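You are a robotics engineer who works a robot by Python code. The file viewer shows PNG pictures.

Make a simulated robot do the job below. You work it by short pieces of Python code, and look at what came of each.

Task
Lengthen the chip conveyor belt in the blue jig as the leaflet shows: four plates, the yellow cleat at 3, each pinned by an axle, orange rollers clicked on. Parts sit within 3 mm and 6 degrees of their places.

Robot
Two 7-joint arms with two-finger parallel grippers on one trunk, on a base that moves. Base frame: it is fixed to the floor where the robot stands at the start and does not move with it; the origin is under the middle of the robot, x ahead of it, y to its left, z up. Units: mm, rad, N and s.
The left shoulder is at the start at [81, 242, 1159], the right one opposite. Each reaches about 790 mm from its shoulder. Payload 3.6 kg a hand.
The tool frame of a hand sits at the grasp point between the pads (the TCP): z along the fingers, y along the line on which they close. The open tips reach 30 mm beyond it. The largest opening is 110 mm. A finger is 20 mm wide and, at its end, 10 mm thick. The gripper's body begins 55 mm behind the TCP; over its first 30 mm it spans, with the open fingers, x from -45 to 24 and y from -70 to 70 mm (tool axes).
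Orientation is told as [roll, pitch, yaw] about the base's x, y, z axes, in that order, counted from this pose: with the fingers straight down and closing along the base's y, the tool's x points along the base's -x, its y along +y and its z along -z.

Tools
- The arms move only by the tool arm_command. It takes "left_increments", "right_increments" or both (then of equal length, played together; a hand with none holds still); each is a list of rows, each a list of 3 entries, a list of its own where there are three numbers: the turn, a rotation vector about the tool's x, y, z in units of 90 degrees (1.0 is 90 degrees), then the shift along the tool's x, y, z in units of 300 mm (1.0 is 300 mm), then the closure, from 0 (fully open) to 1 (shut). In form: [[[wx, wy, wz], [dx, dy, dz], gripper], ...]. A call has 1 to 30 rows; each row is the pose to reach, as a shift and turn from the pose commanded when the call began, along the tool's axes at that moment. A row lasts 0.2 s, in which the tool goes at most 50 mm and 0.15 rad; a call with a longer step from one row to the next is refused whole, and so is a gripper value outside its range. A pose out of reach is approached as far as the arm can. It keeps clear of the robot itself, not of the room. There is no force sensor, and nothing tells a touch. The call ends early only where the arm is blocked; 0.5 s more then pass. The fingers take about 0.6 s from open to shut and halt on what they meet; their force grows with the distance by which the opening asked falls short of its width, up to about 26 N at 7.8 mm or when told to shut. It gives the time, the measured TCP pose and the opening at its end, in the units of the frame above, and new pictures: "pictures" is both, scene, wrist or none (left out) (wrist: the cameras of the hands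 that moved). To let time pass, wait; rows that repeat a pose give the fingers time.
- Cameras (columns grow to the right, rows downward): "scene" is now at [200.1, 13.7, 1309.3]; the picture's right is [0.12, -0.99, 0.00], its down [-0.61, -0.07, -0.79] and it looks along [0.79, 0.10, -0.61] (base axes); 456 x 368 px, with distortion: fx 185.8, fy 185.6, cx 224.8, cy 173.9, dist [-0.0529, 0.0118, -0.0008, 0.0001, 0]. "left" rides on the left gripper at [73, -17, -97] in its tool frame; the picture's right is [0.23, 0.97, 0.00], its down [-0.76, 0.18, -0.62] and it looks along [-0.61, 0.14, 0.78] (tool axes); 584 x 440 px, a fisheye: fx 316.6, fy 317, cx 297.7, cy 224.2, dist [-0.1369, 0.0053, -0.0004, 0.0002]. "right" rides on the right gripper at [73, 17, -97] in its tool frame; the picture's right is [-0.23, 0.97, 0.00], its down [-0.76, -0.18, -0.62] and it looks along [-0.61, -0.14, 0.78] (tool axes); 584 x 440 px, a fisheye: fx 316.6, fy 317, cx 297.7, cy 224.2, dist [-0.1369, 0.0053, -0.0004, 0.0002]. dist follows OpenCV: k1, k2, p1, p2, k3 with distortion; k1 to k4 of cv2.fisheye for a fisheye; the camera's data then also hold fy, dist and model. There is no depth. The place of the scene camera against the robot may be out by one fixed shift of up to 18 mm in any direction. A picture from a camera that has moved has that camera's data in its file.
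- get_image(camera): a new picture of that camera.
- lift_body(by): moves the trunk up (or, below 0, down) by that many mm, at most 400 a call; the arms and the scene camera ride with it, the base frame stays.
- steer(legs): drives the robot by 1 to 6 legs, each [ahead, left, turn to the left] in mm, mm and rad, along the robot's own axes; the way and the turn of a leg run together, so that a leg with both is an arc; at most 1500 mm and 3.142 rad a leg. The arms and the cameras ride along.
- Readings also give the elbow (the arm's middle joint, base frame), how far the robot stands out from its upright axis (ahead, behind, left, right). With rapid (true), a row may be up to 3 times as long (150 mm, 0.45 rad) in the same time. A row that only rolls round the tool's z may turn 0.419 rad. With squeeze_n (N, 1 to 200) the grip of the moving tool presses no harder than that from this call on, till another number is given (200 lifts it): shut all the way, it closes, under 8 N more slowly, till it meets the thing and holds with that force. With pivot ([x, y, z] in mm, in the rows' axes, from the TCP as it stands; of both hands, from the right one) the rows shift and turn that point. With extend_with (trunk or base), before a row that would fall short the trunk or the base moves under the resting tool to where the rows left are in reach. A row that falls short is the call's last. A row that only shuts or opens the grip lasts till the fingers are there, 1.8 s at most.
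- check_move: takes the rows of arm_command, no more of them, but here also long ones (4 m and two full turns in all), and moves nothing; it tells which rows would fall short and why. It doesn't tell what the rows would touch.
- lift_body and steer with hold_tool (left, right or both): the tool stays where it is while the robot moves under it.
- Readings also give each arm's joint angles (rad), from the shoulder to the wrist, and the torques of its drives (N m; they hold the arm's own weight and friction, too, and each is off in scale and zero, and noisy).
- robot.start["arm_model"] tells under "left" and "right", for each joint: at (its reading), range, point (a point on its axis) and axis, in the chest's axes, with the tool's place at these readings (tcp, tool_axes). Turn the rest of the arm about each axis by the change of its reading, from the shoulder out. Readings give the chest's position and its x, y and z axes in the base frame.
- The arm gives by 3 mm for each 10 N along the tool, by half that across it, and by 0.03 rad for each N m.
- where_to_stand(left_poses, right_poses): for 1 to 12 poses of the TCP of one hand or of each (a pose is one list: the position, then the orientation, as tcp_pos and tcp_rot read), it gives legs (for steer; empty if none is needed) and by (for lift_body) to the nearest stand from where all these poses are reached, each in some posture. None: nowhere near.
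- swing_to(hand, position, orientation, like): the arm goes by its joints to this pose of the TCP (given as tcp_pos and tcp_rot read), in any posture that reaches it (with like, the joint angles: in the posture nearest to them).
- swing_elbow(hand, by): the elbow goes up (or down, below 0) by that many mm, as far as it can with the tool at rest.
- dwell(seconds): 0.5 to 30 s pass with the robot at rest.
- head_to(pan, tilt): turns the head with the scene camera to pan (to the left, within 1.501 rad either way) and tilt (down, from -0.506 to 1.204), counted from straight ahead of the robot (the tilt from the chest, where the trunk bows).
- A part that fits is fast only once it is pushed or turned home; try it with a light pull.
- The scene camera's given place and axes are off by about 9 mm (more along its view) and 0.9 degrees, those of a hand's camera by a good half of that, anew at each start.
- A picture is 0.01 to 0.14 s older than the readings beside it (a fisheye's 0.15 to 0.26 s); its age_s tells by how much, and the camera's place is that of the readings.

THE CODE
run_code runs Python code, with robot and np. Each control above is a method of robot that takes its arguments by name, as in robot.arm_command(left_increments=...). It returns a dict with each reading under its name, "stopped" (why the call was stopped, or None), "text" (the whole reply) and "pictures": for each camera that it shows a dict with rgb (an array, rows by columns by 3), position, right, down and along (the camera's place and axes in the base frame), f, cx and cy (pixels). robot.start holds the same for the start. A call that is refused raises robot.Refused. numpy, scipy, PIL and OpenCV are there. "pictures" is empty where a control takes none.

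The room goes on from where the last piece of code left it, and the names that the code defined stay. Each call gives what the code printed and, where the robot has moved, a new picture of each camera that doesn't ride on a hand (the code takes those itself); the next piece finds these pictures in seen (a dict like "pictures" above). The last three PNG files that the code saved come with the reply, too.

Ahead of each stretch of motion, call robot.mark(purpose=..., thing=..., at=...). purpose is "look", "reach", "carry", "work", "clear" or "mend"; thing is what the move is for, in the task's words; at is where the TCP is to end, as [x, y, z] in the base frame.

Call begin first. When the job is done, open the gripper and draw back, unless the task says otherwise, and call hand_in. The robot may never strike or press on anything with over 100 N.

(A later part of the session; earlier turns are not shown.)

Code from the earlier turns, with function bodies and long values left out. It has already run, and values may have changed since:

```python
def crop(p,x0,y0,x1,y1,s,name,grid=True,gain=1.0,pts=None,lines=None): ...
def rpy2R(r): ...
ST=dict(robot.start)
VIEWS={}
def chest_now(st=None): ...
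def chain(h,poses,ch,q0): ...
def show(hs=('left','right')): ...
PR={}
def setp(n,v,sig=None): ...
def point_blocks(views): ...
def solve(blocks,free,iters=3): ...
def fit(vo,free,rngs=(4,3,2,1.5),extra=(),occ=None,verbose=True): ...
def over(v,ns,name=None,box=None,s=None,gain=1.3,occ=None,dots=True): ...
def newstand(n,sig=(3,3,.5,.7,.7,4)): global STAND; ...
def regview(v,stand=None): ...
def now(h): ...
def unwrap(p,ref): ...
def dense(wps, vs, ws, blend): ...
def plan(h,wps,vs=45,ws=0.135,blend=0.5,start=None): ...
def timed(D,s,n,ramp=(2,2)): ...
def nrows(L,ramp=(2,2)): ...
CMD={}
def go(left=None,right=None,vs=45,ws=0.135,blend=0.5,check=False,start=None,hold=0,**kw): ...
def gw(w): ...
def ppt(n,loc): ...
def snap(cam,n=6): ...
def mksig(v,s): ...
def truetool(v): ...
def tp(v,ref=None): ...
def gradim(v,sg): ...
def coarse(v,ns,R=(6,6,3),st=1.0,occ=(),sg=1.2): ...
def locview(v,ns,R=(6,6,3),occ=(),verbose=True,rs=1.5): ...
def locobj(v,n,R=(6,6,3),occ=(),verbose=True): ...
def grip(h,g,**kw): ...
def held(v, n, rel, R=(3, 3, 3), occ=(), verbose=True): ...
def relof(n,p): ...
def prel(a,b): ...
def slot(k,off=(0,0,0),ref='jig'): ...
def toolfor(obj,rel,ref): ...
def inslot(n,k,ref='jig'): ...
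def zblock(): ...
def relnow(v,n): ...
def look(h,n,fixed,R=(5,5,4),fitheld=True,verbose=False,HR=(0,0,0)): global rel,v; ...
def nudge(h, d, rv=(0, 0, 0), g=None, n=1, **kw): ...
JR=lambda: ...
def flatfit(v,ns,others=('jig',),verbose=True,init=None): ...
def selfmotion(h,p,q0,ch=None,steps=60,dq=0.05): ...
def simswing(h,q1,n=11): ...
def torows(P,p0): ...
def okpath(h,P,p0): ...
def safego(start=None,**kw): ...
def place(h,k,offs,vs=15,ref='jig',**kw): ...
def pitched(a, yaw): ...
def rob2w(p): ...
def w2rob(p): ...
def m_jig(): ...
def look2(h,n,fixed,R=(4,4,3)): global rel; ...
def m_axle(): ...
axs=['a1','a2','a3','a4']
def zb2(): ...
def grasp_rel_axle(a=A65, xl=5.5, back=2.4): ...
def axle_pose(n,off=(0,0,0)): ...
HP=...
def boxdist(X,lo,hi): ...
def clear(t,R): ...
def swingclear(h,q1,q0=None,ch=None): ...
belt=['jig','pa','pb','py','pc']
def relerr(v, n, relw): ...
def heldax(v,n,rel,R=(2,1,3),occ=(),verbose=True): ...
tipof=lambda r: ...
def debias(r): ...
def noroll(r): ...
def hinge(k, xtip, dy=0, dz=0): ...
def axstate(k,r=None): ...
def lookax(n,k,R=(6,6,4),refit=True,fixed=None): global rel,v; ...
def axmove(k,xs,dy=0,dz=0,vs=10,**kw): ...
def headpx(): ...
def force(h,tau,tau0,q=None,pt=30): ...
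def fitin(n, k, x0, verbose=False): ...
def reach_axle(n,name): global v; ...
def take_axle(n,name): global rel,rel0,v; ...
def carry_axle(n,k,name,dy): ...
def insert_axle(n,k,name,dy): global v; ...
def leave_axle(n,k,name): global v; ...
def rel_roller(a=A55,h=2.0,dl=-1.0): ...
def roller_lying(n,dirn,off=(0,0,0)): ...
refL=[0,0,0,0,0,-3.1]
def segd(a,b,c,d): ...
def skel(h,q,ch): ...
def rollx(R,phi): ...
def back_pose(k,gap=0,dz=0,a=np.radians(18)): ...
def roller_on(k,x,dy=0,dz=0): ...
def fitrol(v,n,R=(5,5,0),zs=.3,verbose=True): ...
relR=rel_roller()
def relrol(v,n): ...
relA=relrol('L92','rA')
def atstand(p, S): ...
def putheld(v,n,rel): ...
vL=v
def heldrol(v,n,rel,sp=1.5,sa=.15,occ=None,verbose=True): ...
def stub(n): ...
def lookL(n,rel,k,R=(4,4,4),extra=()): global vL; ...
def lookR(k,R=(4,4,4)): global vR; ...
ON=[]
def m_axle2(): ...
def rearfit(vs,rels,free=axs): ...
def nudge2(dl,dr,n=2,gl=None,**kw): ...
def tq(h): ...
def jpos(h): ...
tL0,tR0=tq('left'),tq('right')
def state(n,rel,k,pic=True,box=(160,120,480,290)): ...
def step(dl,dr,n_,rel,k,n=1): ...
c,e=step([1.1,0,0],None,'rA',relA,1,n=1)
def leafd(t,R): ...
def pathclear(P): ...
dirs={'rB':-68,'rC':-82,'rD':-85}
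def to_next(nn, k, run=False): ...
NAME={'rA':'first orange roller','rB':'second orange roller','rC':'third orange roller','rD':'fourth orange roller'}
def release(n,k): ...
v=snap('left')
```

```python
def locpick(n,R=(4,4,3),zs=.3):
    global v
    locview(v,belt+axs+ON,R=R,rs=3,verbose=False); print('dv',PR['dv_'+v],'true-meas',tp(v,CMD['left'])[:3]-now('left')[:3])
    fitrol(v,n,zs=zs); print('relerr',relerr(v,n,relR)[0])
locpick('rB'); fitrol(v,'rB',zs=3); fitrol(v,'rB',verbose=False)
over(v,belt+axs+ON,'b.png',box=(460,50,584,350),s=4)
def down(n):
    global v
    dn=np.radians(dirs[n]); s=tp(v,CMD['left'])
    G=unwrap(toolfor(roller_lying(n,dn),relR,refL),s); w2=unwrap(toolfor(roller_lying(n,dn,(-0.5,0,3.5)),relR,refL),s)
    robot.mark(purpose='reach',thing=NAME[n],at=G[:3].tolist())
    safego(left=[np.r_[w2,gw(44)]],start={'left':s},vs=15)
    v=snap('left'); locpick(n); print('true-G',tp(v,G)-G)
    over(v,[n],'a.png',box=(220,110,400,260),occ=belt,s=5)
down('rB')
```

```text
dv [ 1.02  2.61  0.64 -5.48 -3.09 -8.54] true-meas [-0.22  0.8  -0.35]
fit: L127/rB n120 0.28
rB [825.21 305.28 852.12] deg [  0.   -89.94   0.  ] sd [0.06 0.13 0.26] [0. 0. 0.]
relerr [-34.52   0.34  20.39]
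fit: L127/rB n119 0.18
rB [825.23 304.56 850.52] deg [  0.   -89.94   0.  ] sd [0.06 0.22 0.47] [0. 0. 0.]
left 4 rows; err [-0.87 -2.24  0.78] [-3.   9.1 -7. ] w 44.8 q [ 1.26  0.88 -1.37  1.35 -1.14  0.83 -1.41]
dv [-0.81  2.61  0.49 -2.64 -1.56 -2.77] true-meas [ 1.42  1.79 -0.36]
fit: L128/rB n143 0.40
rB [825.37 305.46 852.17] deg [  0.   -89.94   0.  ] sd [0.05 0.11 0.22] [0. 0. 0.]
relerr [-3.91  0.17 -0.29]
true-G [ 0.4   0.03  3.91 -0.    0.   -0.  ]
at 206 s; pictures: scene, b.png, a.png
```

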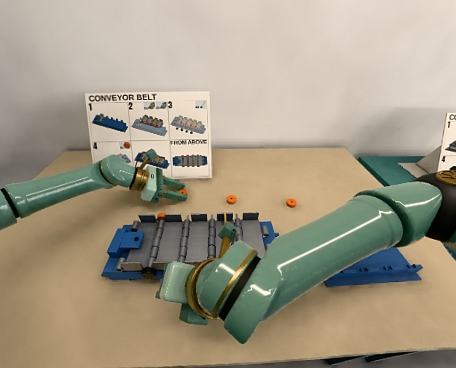

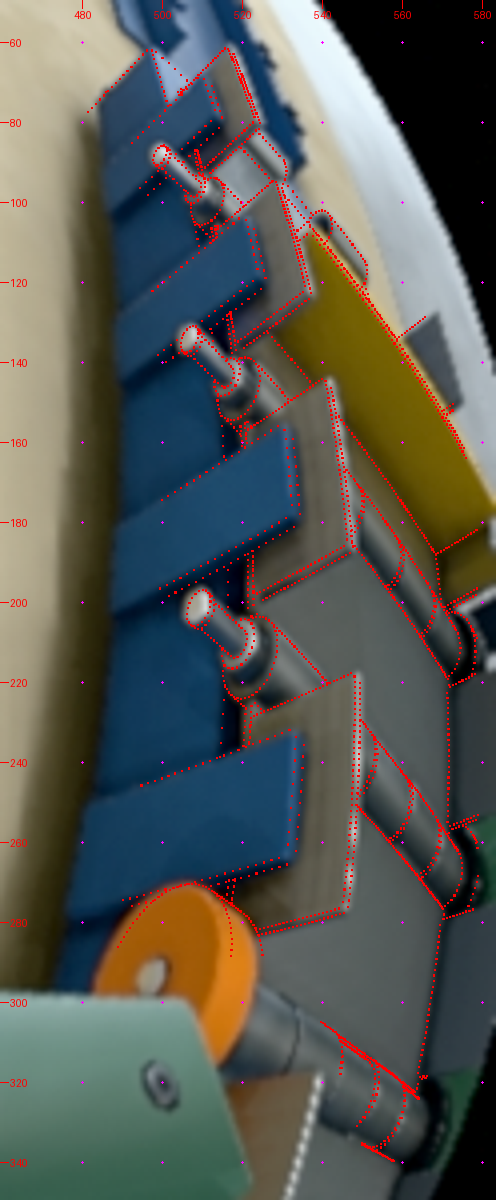

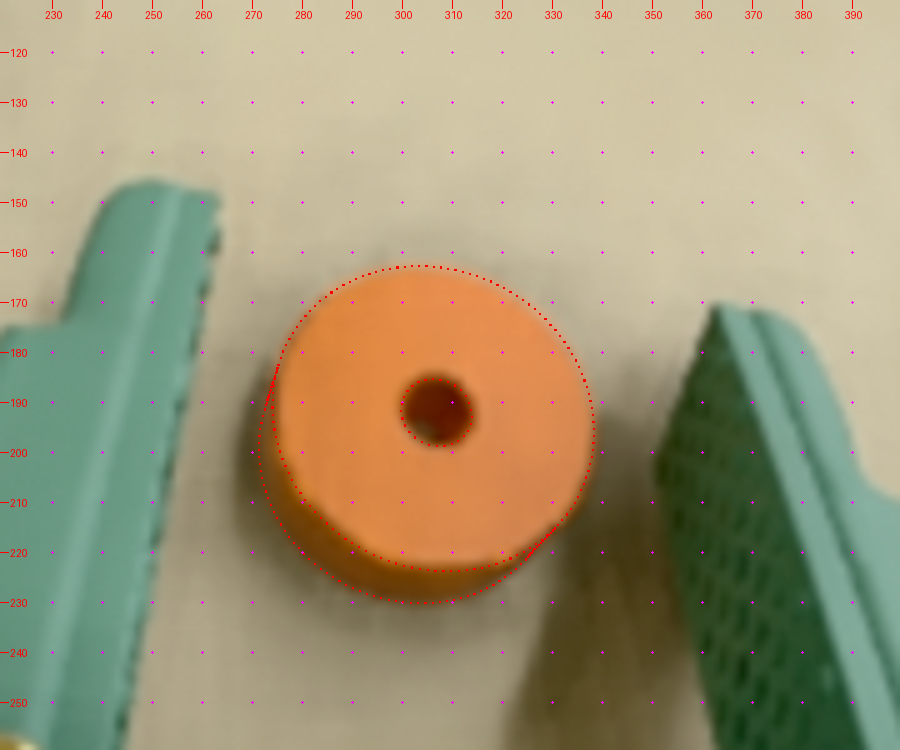

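```python
REL={'rA':relA}
def take(n,dz=None):
    global v
    er=relerr(v,n,relR)[0]; dn=np.radians(dirs[n]); Rr=roller_lying(n,dn)[1]
    d=Rr@np.array([er[0]+0.3 if dz is None else dz,er[1],er[2]]); print('d',d)
    nudge('left',d,g=gw(37),n=2); grip('left',1.0)
    v=snap('left'); locpick(n,zs=.05); REL[n]=relrol(v,n); print('rel',REL[n][0],'tilt',np.degrees(np.cross([1,0,0],relR[1].T@REL[n][1][:,0])))
    x=PR[n].copy(); fitrol(v,n,zs=3,verbose=False); print('by size',relrol(v,n)[0]); PR[n]=x
    over(v,[n],'a.png',box=(250,130,370,240),occ=belt,s=7)
take('rB')
```

```text
d [-0.25  0.22 -3.61]
width 28.6
dv [-1.12  1.77 -0.03 -1.96 -1.56 -3.43] true-meas [ 1.28  1.41 -0.55]
fit: L129/rB n109 0.52
rB [824.58 305.2  852.64] deg [  0.   -89.94   0.  ] sd [0.07 0.06 0.05] [0. 0. 0.]
relerr [-1.31  0.28  0.13]
rel [-8.32  0.28 28.05] tilt [ 0.   -0.28 -0.14]
by size [-9.24  0.66 29.71]
at 208 s; pictures: scene, a.png
```

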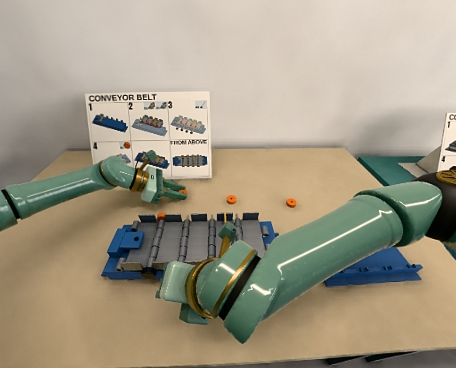

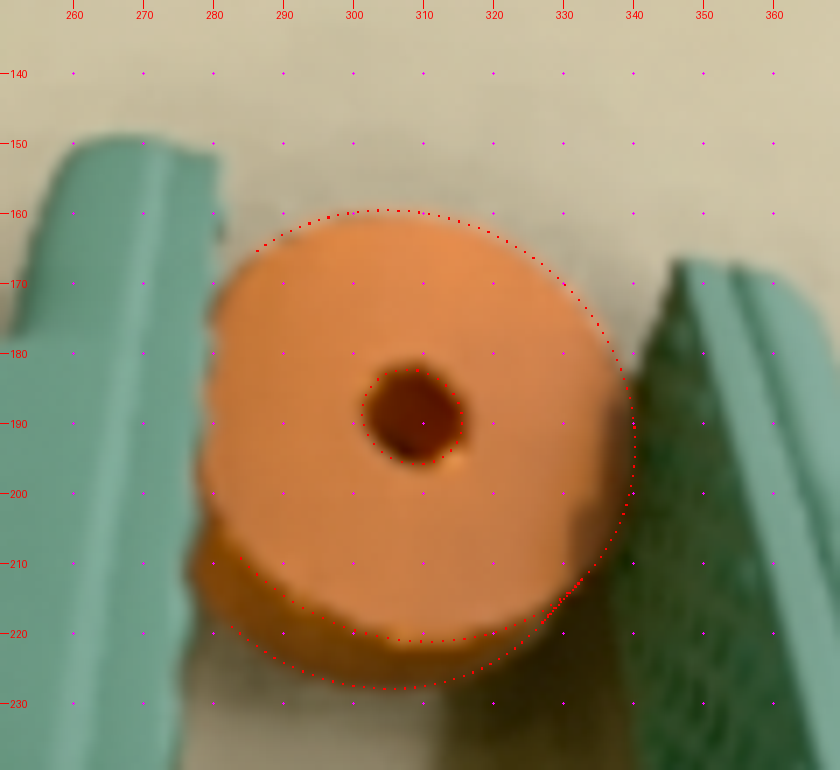

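```python
REL['rB']=(REL['rB'][0]+0.35*np.array([-0.92,0.38,1.66]),REL['rB'][1])
def bring(n,k,x=91,run=True):
    global c,e
    s=tp(v,CMD['left']); st_=stub(axs[k-1])-[0,31.75-63.5*k,0]
    T=unwrap(toolfor(roller_on(k,x,st_[1],-0.7),REL[n],refL),s)
    w1=np.r_[s[:3]+[0,0,24],s[3:]]; w3=np.r_[T[:3]+JR()@[14,0,2],T[3:]]; mid=(w1+w3)/2; mid[2]+=12
    wl=[w1,mid,w3,T]
    P=go(left=wl,start={'left':s},check=True,vs=35); pc_=pathclear(P['left']); print(pc_)
    assert min(pc_['belt'])>=7 and min(pc_['leaf'])>20 and min(pc_['table'][1:])>3
    if not run: return
    robot.mark(purpose='carry',thing=NAME[n],at=T[:3].tolist())
    safego(left=wl,start={'left':s},vs=35)
    c=lookL(n,REL[n],k); e=lookR(k); heldrol(vL,n,REL[n],sp=.3); putheld(vL,n,REL[n])
    over(vL,belt+axs+ON+[n],'a.png',box=(130,110,490,290),s=4); over(vR,belt+axs,'b.png',box=(120,40,480,240),s=3)
bring('rB',2)
```

```text
left 16 rows: every row is in reach
{'belt': [36, 29, 30, 25, 22, 27, 36, 45, 52, 47, 41, 36, 31, 27, 20, 9], 'table': [15, 27, 28, 29, 31, 33, 35, 36, 36, 36, 35, 34, 33, 33, 33, 31], 'leaf': [60, 73, 80, 87, 93, 99, 105, 102, 92, 83, 75, 68, 63, 58, 57, 64]}
left 16 rows; err [-0.43  0.89 -0.5 ] [-0.7  5.4 -5.9] w 28.6 q [ 1.7   0.49 -1.85  1.04 -1.38  1.89 -0.14]
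L130 roller centre [95.8   1.5  -2.55] front of hole [90.33  1.52 -2.58] axis [-0.17  0.33] | stub [77.49  0.02 -0.69]
R131 right tip edge [-79.2    0.75  -0.77]
rB in hand vs before: shift [ 0.53  0.11 -0.24] axis tilt deg [ 0.  -1.5 -1.7]
at 211 s; pictures: scene, a.png, b.png
```

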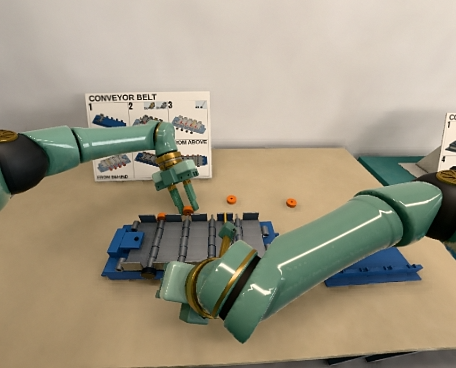

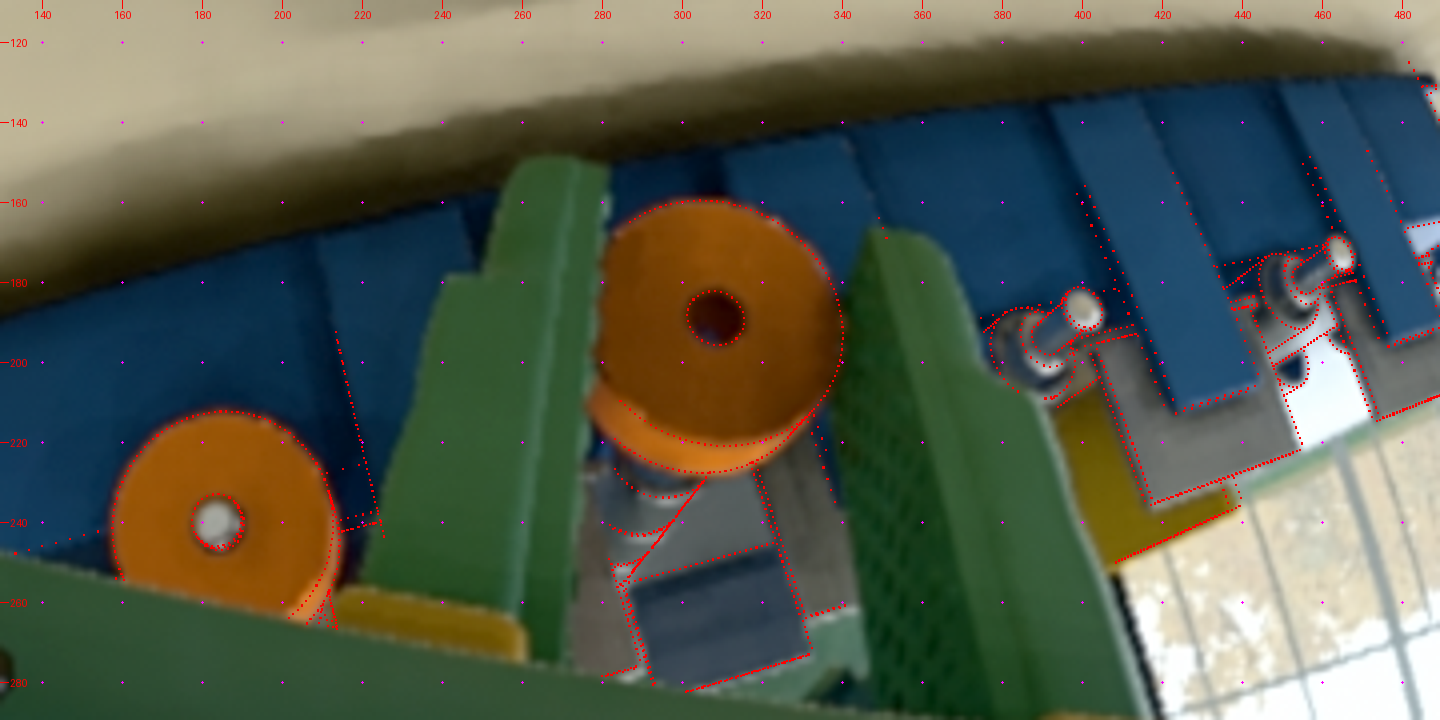

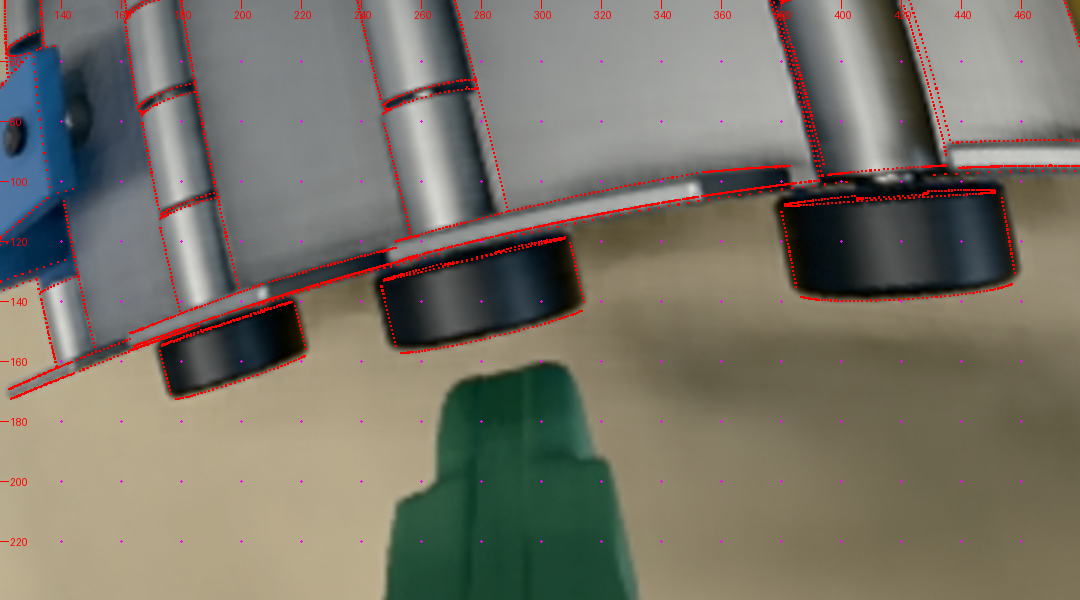

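```python
def near(n,k,xf=79.6,zg=.85):
    global c,e,tL0,tR0
    st_=stub(axs[k-1])-[0,31.75-63.5*k,0]
    robot.mark(purpose='work',thing=NAME[n],at=toolfor(roller_on(k,69.6),REL[n],refL)[:3].tolist())
    tL0,tR0=tq('left'),tq('right')
    c,e=step([round(xf+5.47-c[0],1),round(st_[1]-c[1],1),round((-0.7-c[2])*zg,1)],[round(-71.3-e[0],1),round(0.5-e[1],1),0],n,REL[n],k,n=3)
near('rB',2)
```

```text
cmd [np.float64(-10.7), np.float64(-1.5), np.float64(1.6)] [np.float64(7.9), np.float64(-0.3), 0] moved [-11.05  -2.37   2.7 ] [ 7.58 -0.63  1.2 ]
L132 roller centre [82.65 -1.53 -1.12] front of hole [77.18 -1.54 -1.14] axis [0.02 0.23] | stub [77.49  0.02 -0.69]
R133 right tip edge [-72.01  -0.32  -0.89]
FL [-0.46 -1.26  0.29] FR [1.83 0.29 0.24] w 28.6
at 212 s; pictures: scene
```

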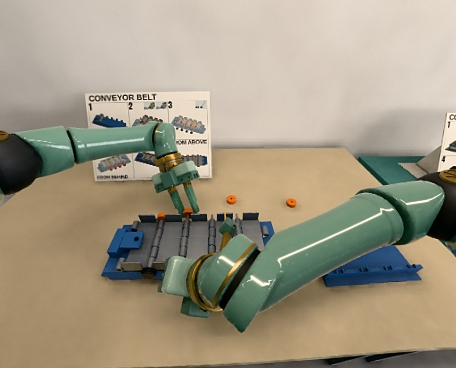

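```python
c,e=step([-3,1.3,0.2],[1.5,0,0],'rB',REL['rB'],2,n=2)
over(vL,belt+axs+ON+['rB'],'a.png',box=(130,110,490,290),s=4)
```

```text
cmd [-3, 1.3, 0.2] [1.5, 0, 0] moved [-3.23 -0.42 -0.1 ] [ 0.22  0.39 -0.3 ]
L134 roller centre [80.08 -0.8  -1.09] front of hole [74.61 -0.81 -1.11] axis [0.08 0.24] | stub [77.49  0.02 -0.69]
R135 right tip edge [-71.96   0.46  -0.63]
FL [-0.09 -0.29 -0.1 ] FR [ 3.82 -2.27  2.58] w 28.6
at 213 s; pictures: scene, a.png
```

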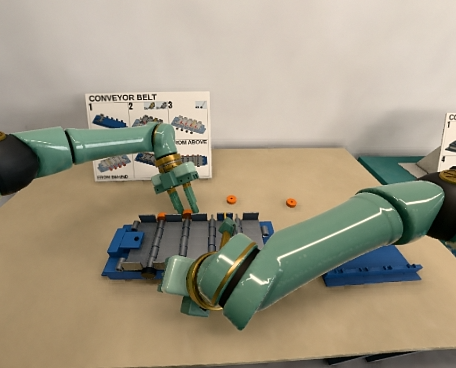

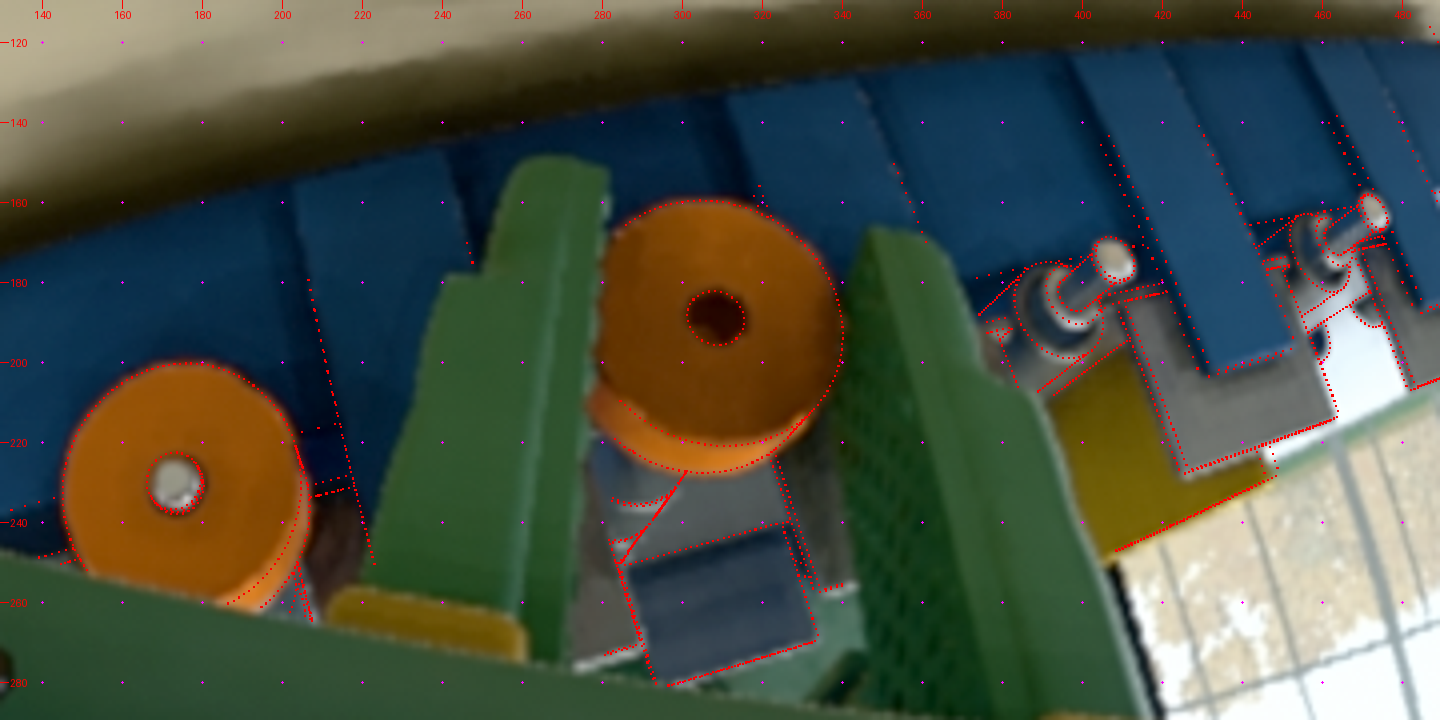

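```python
def press(n,k,dy=0,dz=0,ov=8.0):
    global c,e
    c,e=step([round(69.5-c[0]-ov,1),dy,dz],[6,0,0],n,REL[n],k,n=5)
    crop(VIEWS[vL]['p'],270,150,350,235,8,'a.png',gain=1.5)
press('rB',2,dy=0.5,dz=0.2)
```

```text
cmd [np.float64(-18.6), 0.5, 0.2] [6, 0, 0] moved [-9.9   2.07  0.4 ] [ 0.16  0.99 -1.3 ]
L136 roller centre [68.55  0.3   0.07] front of hole [63.08  0.25 -0.04] axis [0.51 1.14] | stub [77.49  0.02 -0.69]
R137 right tip edge [-72.05   1.76  -2.45]
FL [-21.35  -1.18  -1.83] FR [19.53 -2.38  1.25] w 28.6
at 214 s; pictures: scene, a.png
```

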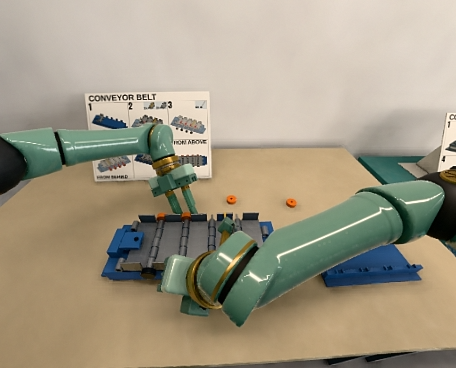

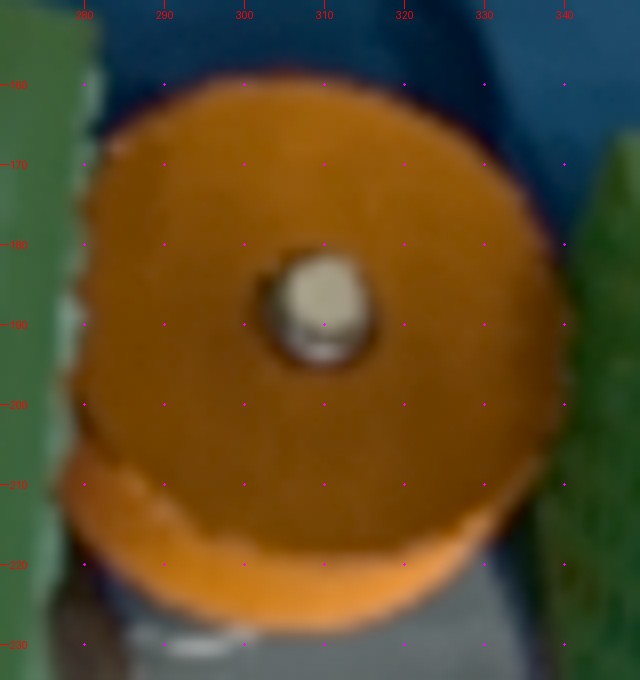

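```python
def pull(n,k,F1=4.3):
    global c,e
    F=force('left',tq('left'),tL0)[0][0]; d=round(float((F1-F)/2.52),1)
    c,e=step([d,0,0],[-10,0,0],n,REL[n],k,n=3)
    crop(VIEWS[vL]['p'],270,150,350,235,8,'a.png',gain=1.5)
pull('rB',2)
```

```text
cmd [10.2, 0, 0] [-10, 0, 0] moved [ 0.19 -2.01 -0.5 ] [-2.76 -0.94  0.7 ]
L138 roller centre [68.96 -0.14 -1.04] front of hole [63.49 -0.13 -1.03] axis [-0.07 -0.16] | stub [77.49  0.02 -0.69]
R139 right tip edge [-72.16   0.48  -0.83]
FL [ 2.65 -1.01 -1.56] FR [-1.34 -1.99  1.65] w 28.6
at 215 s; pictures: scene, a.png
```

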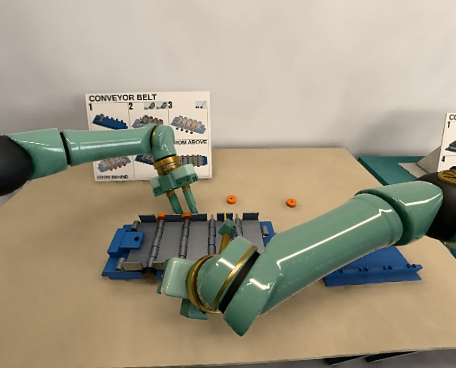

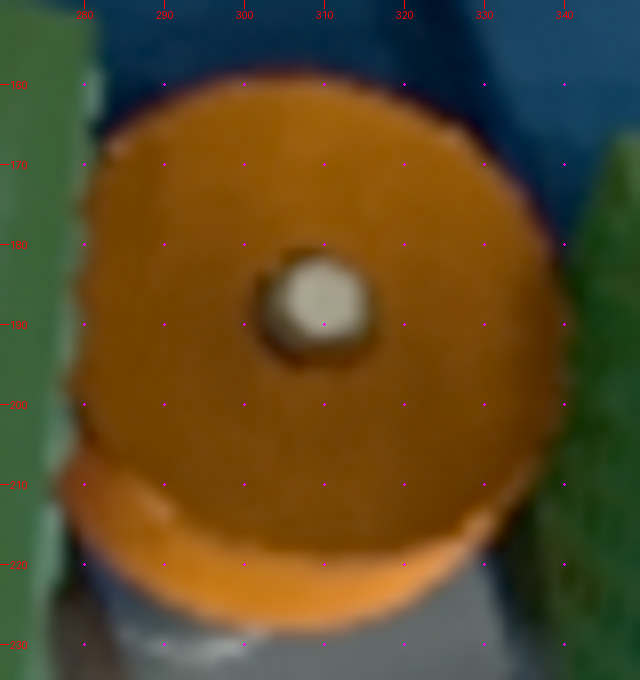

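```python
c,e=step([1.1,0,0],None,'rB',REL['rB'],2,n=1)
crop(VIEWS[vL]['p'],270,150,350,235,8,'a.png',gain=1.5)
to_next('rC',2)
```

```text
cmd [1.1, 0, 0] None moved [ 0.09 -0.11  0.  ] [-0.19  0.11 -0.1 ]
L140 roller centre [69.35  0.   -1.03] front of hole [63.88  0.02 -1.02] axis [-0.21 -0.16] | stub [77.49  0.02 -0.69]
R141 right tip edge [-73.55   0.56  -1.1 ]
FL [ 5.38 -1.58  0.43] FR [-0.43 -0.45  1.12] w 28.6
left 16 rows: every row is in reach
right 16 rows: every row is in reach
[799.3  180.6  906.41  -0.     0.96  -4.57] {'belt': [1, 11, 14, 18, 21, 26, 30, 36, 41, 31, 20, 9, 11, 19, 22, 26], 'table': [34, 37, 37, 38, 39, 40, 41, 42, 41, 39, 37, 36, 34, 34, 33, 33], 'leaf': [73, 71, 78, 84, 91, 101, 111, 123, 132, 127, 122, 118, 113, 101, 90, 85]} [2, 4, 6, 7, 8, 9, 9, 9, 9, 9, 9, 9, 9, 8, 8, 8]
(array([ 1.3 ,  0.62, -1.31,  1.37, -1.44,  0.9 , -1.18]), np.float64(0.013144669313518076), array([ 564.66,  528.13, 1046.83]), np.float64(0.938968501924077)) (array([ 1.29,  0.39, -1.49,  2.34,  1.27, -1.59, -0.86]), np.float64(2.0963752142427487e-06), array([ 505.28, -201.75, 1027.12]), np.float64(0.17657758349494967))
at 216 s; pictures: scene, a.png
```

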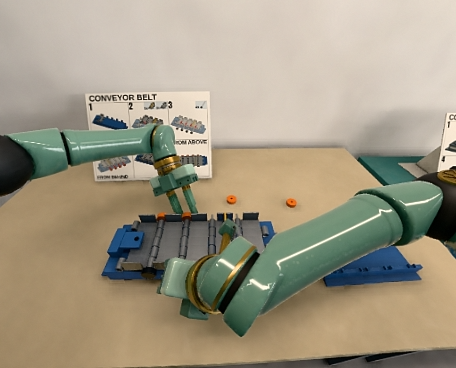

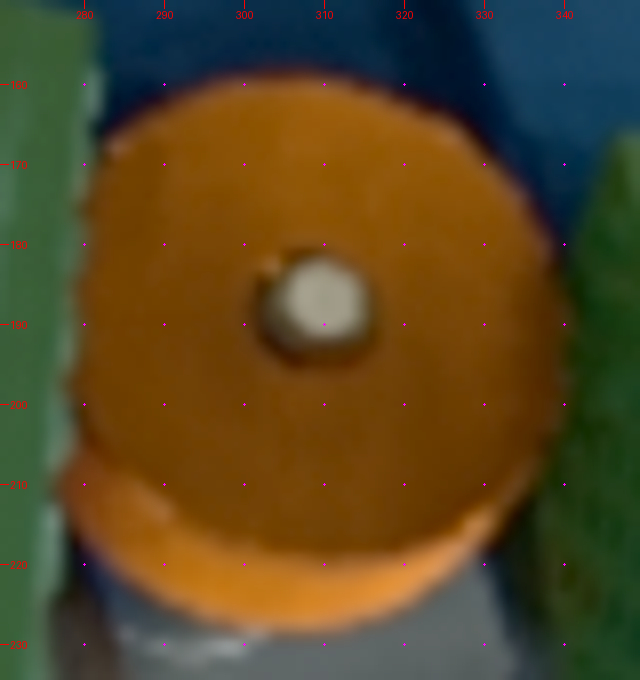

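```python
def to_next(nn,k,run=False,bump=(14,0,22)):
    sL=tp(vL,CMD['left']); sR=tp(vR,CMD['right']); dn=np.radians(dirs[nn])
    T=toolfor(roller_lying(nn,dn,(-18,0,32)),relR,refL); T=unwrap(T,sL)
    w1=np.r_[sL[:3]+JR()@[24,0,6],sL[3:]]; mid=w1*.4+T*.6; mid[:3]+=JR()@np.array(bump,float)
    wl=[w1,mid,np.r_[T,gw(46)]]
    b=back_pose(k+1,9); wr=[np.r_[sR[:3]+JR()@[-10,-5,0],sR[3:]],b]
    P=go(left=wl,right=wr,start={'left':sL,'right':sR},check=True,vs=35); pc_=pathclear(P['left'])
    print(pc_,pathclear(P['right'])['belt'])
    if not run: return
    assert min(pc_['belt'][2:])>=12 and min(pc_['leaf'])>25
    robot.mark(purpose='reach',thing=NAME[nn],at=T[:3].tolist())
    safego(left=wl,right=wr,start={'left':sL,'right':sR},vs=35)
release('rB',2)
to_next('rC',2,run=True)
v=snap('left'); locpick('rC'); over(v,belt+axs+ON+['rC'],'a.png',box=(0,0,584,440),s=2); show()
```

```text
w 43.7
left 17 rows: every row is in reach
right 17 rows: every row is in reach
{'belt': [0, 14, 18, 22, 27, 32, 38, 44, 50, 49, 40, 29, 19, 18, 23, 24, 26], 'table': [34, 37, 38, 40, 41, 44, 46, 47, 48, 50, 49, 46, 43, 39, 37, 34, 33], 'leaf': [73, 68, 74, 78, 84, 92, 100, 110, 120, 123, 119, 116, 113, 109, 98, 89, 85]} [2, 4, 5, 7, 8, 8, 9, 9, 9, 9, 9, 9, 9, 9, 8, 8, 8]
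left 17 rows; err [-0.5  -1.5   1.89] [-12.    4.1  -8.4] w 44.7 q [ 1.36  0.63 -1.41  1.39 -1.34  0.83 -1.17]
right 17 rows; err [-3.37  1.54  0.27] [-3.4 -1.9 -6.8] w 0.0 q [ 1.63  0.37 -1.78  2.35  1.18 -1.29 -0.71]
dv [-2.31  4.08  0.54  6.01 -1.11 -2.25] true-meas [ 0.38  1.89 -0.43]
fit: L142/rC n118 0.23
rC [803.22 144.49 852.24] deg [  0.   -89.94   0.  ] sd [0.06 0.13 0.26] [0. 0. 0.]
relerr [-34.33   1.48  18.17]
left [798.8 179.1 908.3] [-0.012, 0.964, 1.702] w 44.7 q [ 1.36  0.63 -1.41  1.39 -1.34  0.83 -1.17] el [570.8, 533.0, 1058.8]
right [523.7 176.4 922.5] [-0.549, 0.269, 3.031] w 0.0 q [ 1.63  0.37 -1.78  2.35  1.18 -1.29 -0.71] el [533.4, -197.0, 1114.1]
t 221.0 base [190.7, 168.9, -0.109] chest [254.8, 163.0, 1160.2]
at 221 s; pictures: scene, a.png
```

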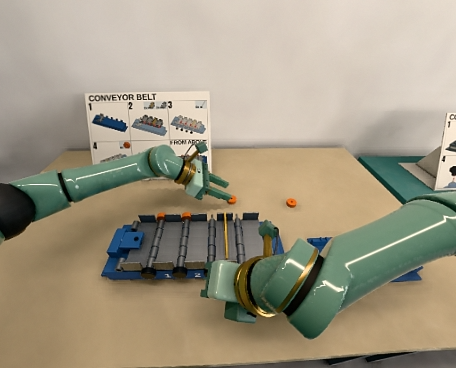

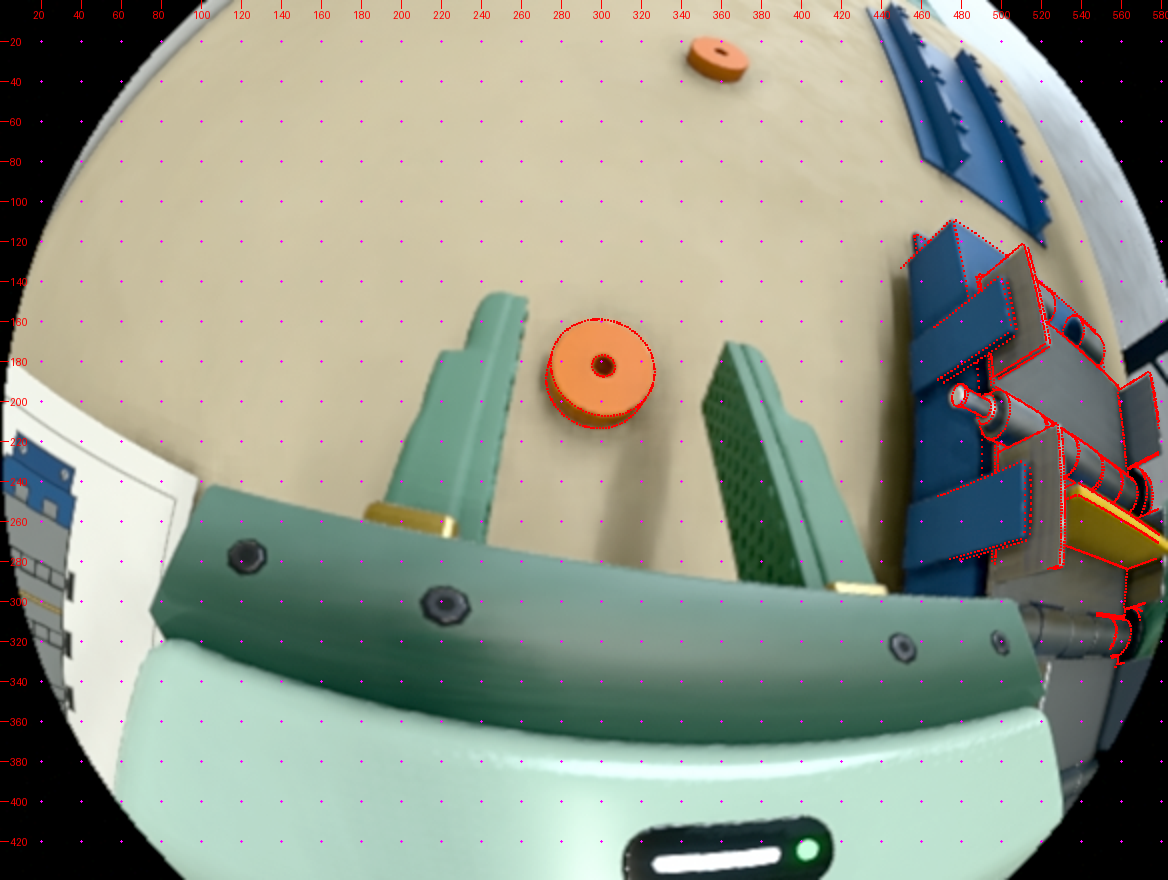

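```python
def pick(n):
    global v
    dn=np.radians(dirs[n]); s=tp(v,CMD['left'])
    G=unwrap(toolfor(roller_lying(n,dn,(0,0,0.6)),relR,refL),s); pc_=pathclear([G]); print(pc_); assert pc_['belt'][0]>12
    robot.mark(purpose='reach',thing=NAME[n],at=G[:3].tolist())
    safego(left=[np.r_[G,gw(41)]],start={'left':s},vs=14)
    v=snap('left'); locpick(n); er=relerr(v,n,relR)[0]
    if er[0]<-2.4 or abs(er[1])>2.5 or abs(er[2])>2.2:
        print('needs correction'); over(v,[n],'a.png',box=(220,110,400,260),occ=belt,s=5); return False
    grip('left',1.0)
    v=snap('left'); locpick(n,zs=.05); REL[n]=relrol(v,n); print('rel',REL[n][0],'tilt',np.degrees(np.cross([1,0,0],relR[1].T@REL[n][1][:,0])))
    x=PR[n].copy(); fitrol(v,n,zs=3,verbose=False); b=relrol(v,n)[0]; print('by size',b); PR[n]=x
    REL[n]=(REL[n][0]*.65+.35*b,REL[n][1])
    over(v,[n],'a.png',box=(250,130,370,240),occ=belt,s=7); return True
ok=pick('rC')
```

```text
{'belt': [27], 'table': [1], 'leaf': [69]}
left 5 rows; err [ 0.8  -2.69  0.56] [ 1.  -1.9 -1.4] w 41.2 q [ 1.31  0.55 -1.41  1.29 -1.34  0.81 -1.22]
dv [-2.14  1.17  0.01  0.96 -1.16  2.14] true-meas [0.72 1.88 0.33]
fit: L143/rC n150 0.39
rC [804.21 144.12 852.19] deg [  0.   -89.94   0.  ] sd [0.05 0.1  0.21] [0. 0. 0.]
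relerr [-1.48  0.34 -0.43]
width 28.5
dv [-1.88  1.38  0.06  2.12 -2.01  1.51] true-meas [0.5  1.89 0.32]
fit: L144/rC n101 0.43
rC [804.58 144.53 852.64] deg [  0.   -89.94   0.  ] sd [0.07 0.06 0.05] [0. 0. 0.]
relerr [-1.26  0.09 -0.52]
rel [-8.66  0.09 27.49] tilt [ 0.    0.07 -0.08]
by size [-9.48  0.45 28.91]
at 223 s; pictures: scene, a.png
```

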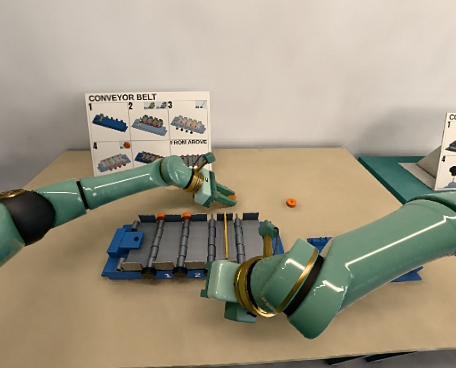

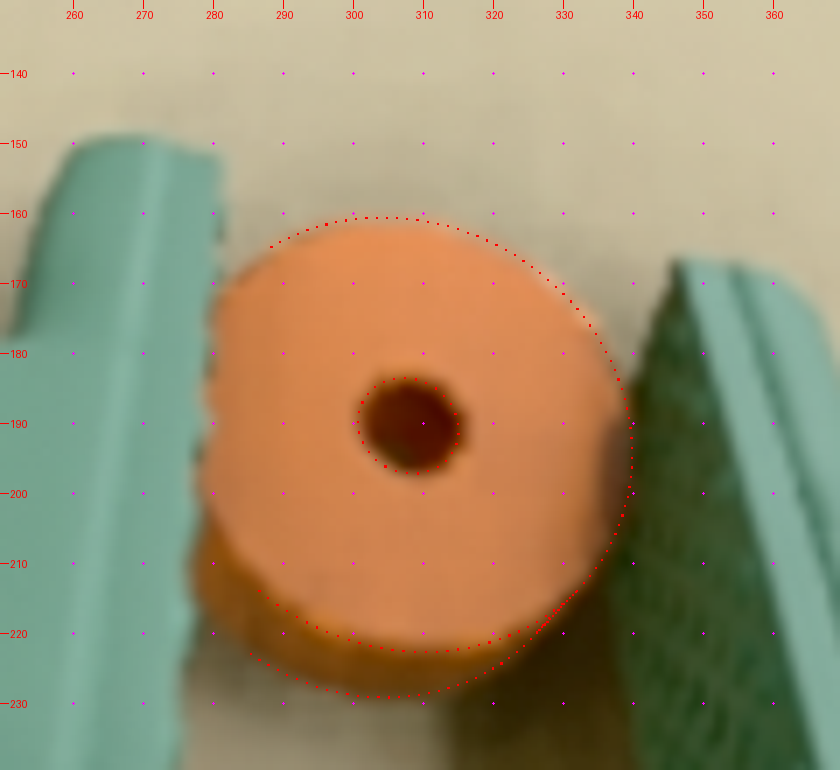

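```python
def bring(n,k,x=90,run=True,bump=(16,0,20)):
    global c,e
    s=tp(v,CMD['left']); st_=stub(axs[k-1])-[0,31.75-63.5*k,0]
    T=unwrap(toolfor(roller_on(k,x,st_[1]-0.5,-0.2),REL[n],refL),s)
    w1=np.r_[s[:3]+[0,0,24],s[3:]]; w3=np.r_[T[:3]+JR()@[16,0,2],T[3:]]; mid=w1*.6+w3*.4; mid[:3]+=JR()@np.array(bump,float)
    wl=[w1,mid,w3,T]
    P=go(left=wl,start={'left':s},check=True,vs=35); pc_=pathclear(P['left']); print(pc_)
    assert min(pc_['belt'][:-2])>=14 and min(pc_['belt'])>=6 and min(pc_['leaf'])>20 and min(pc_['table'][1:])>3
    if not run: return
    robot.mark(purpose='carry',thing=NAME[n],at=T[:3].tolist())
    safego(left=wl,start={'left':s},vs=35)
    c=lookL(n,REL[n],k); e=lookR(k); heldrol(vL,n,REL[n],sp=.3); putheld(vL,n,REL[n])
    over(vL,belt+axs+ON+[n],'a.png',box=(130,110,490,290),s=4); over(vR,belt+axs,'b.png',box=(120,40,480,240),s=3)
bring('rC',3)
```

```text
left 17 rows: every row is in reach
{'belt': [28, 24, 24, 21, 24, 34, 43, 48, 54, 49, 44, 39, 35, 31, 27, 20, 8], 'table': [15, 28, 31, 34, 38, 41, 43, 42, 41, 40, 38, 37, 35, 34, 33, 33, 31], 'leaf': [75, 89, 99, 108, 111, 114, 115, 115, 111, 99, 87, 77, 69, 64, 58, 58, 66]}
left 17 rows; err [-3.25 -1.37 -0.61] [-2.7 -3.8 -0.2] w 28.5 q [ 1.68  0.32 -1.83  0.93 -1.35  1.88 -0.07]
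L145 roller centre [90.4  -1.73 -1.7 ] front of hole [84.93 -1.72 -1.68] axis [-0.17 -0.13] | stub [77.07 -0.55 -0.87]
R146 right tip edge [-80.89  -0.62   0.47]
rC in hand vs before: shift [ 0.33  0.22 -0.09] axis tilt deg [ 0.  -2.3 -2. ]
at 227 s; pictures: scene, a.png, b.png
```

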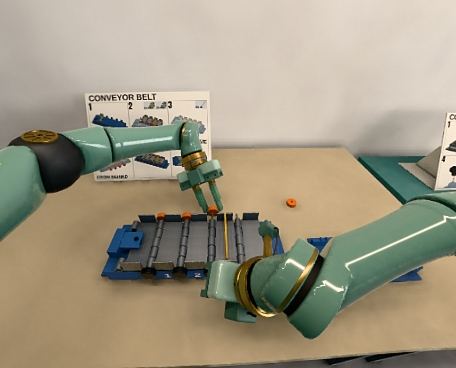

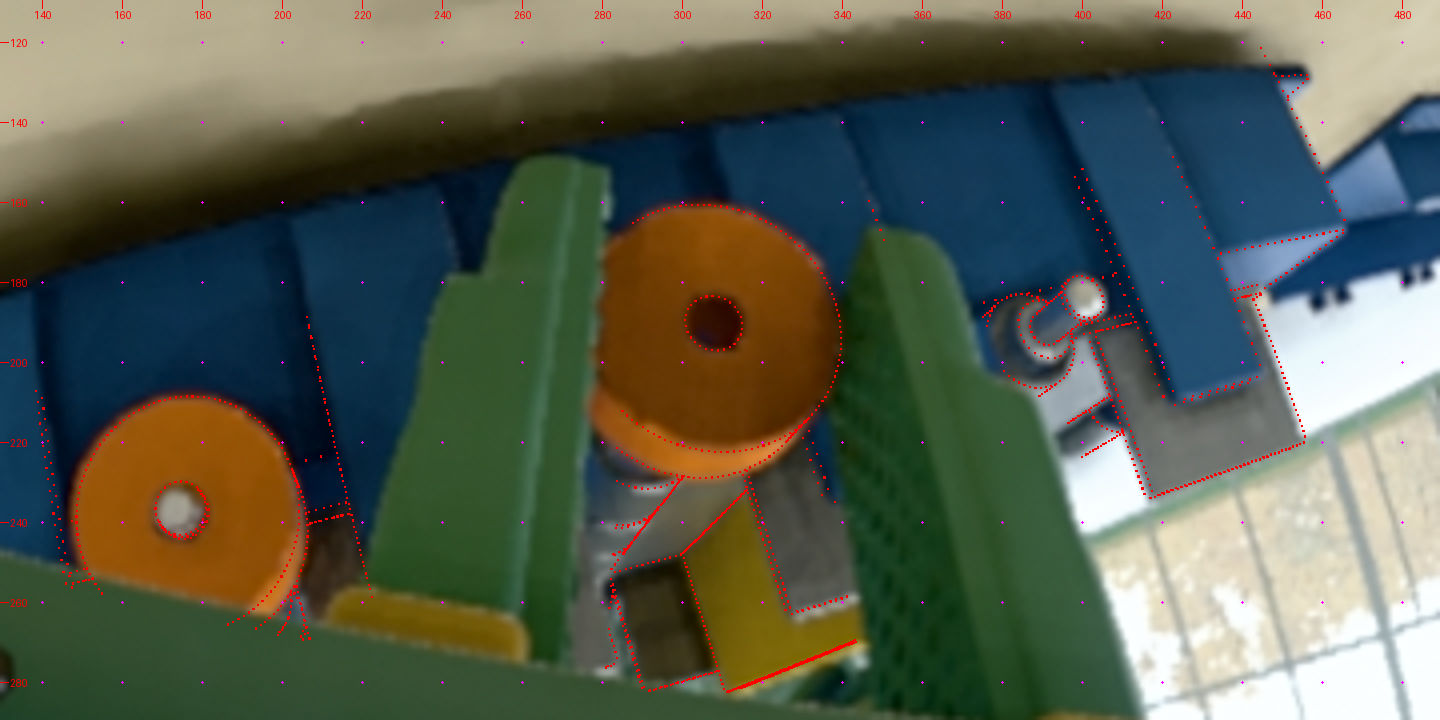

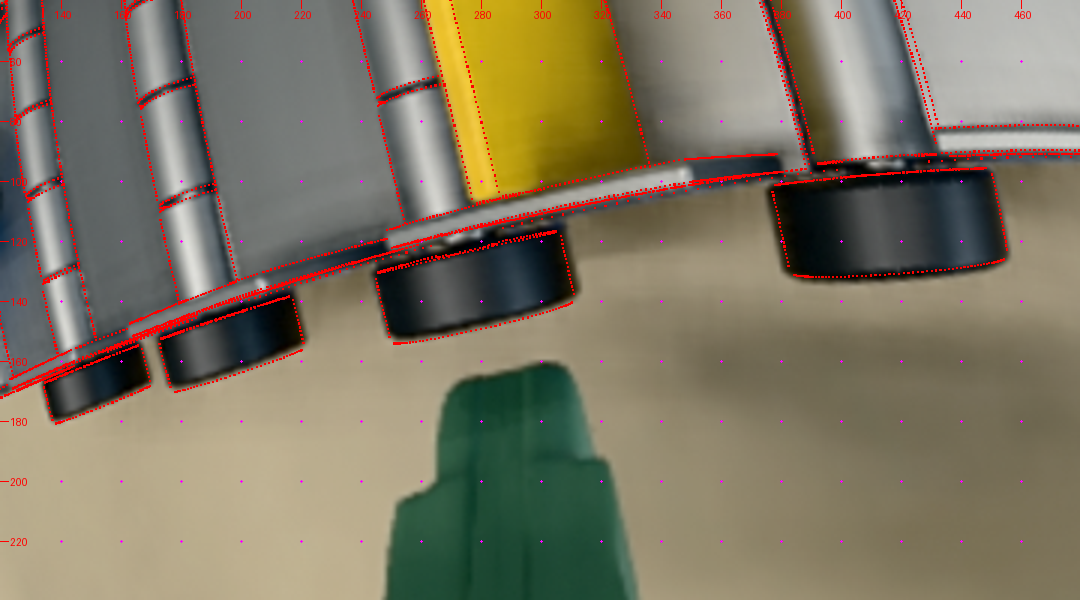

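```python
robot.mark(purpose='work',thing=NAME['rC'],at=toolfor(roller_on(3,69.6),REL['rC'],refL)[:3].tolist())
tL0,tR0=tq('left'),tq('right')
c,e=step([-6.0,1.4,0.8],[10.5,1.3,0],'rC',REL['rC'],3,n=3)
```

```text
cmd [-6.0, 1.4, 0.8] [10.5, 1.3, 0] moved [-5.7   1.93  2.4 ] [10.24  2.22  0.7 ]
L147 roller centre [84.57 -1.17 -0.46] front of hole [79.1  -1.16 -0.44] axis [-0.13 -0.14] | stub [77.07 -0.55 -0.87]
R148 right tip edge [-72.12   0.32   0.41]
FL [-0.26 -0.23 -0.21] FR [ 2.65 -0.34  1.35] w 28.5
at 228 s; pictures: scene
```

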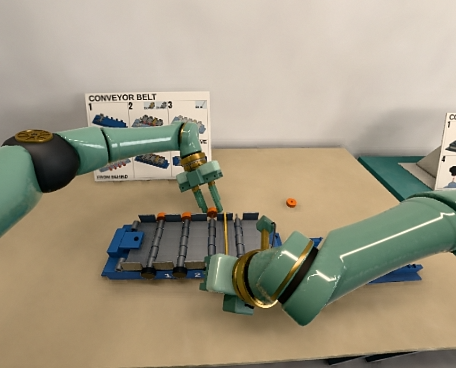

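```python
c,e=step([-5,0.8,-0.2],[0.5,0,0],'rC',REL['rC'],3,n=2)
F=force('left',tq('left'),tL0)[0]
if F[0]>-3 and c[0]<81:
    press('rC',3,dy=round(float(np.clip(-0.2-c[1],-.5,.5)),1))
else: over(vL,belt+axs+ON+['rC'],'a.png',box=(130,110,490,290),s=4)
```

```text
cmd [-5, 0.8, -0.2] [0.5, 0, 0] moved [-5.05 -0.81 -0.7 ] [ 0.11  0.09 -0.2 ]
L149 roller centre [80.12 -0.15 -0.33] front of hole [74.65 -0.13 -0.31] axis [-0.23 -0.14] | stub [77.07 -0.55 -0.87]
R150 right tip edge [-71.97   1.5    0.42]
FL [ 0.16 -0.89  1.17] FR [3.98 0.28 0.36] w 28.5
cmd [np.float64(-18.6), -0.1, 0] [6, 0, 0] moved [-10.7    2.12   0.4 ] [-1.26  0.67 -0.7 ]
L151 roller centre [68.98  0.71 -0.2 ] front of hole [63.51  0.64 -0.26] axis [0.81 0.62] | stub [77.07 -0.55 -0.87]
R152 right tip edge [-72.18   2.46   0.01]
FL [-21.38  -0.49   0.66] FR [20.7  -0.37  1.17] w 28.5
at 230 s; pictures: scene, a.png
```

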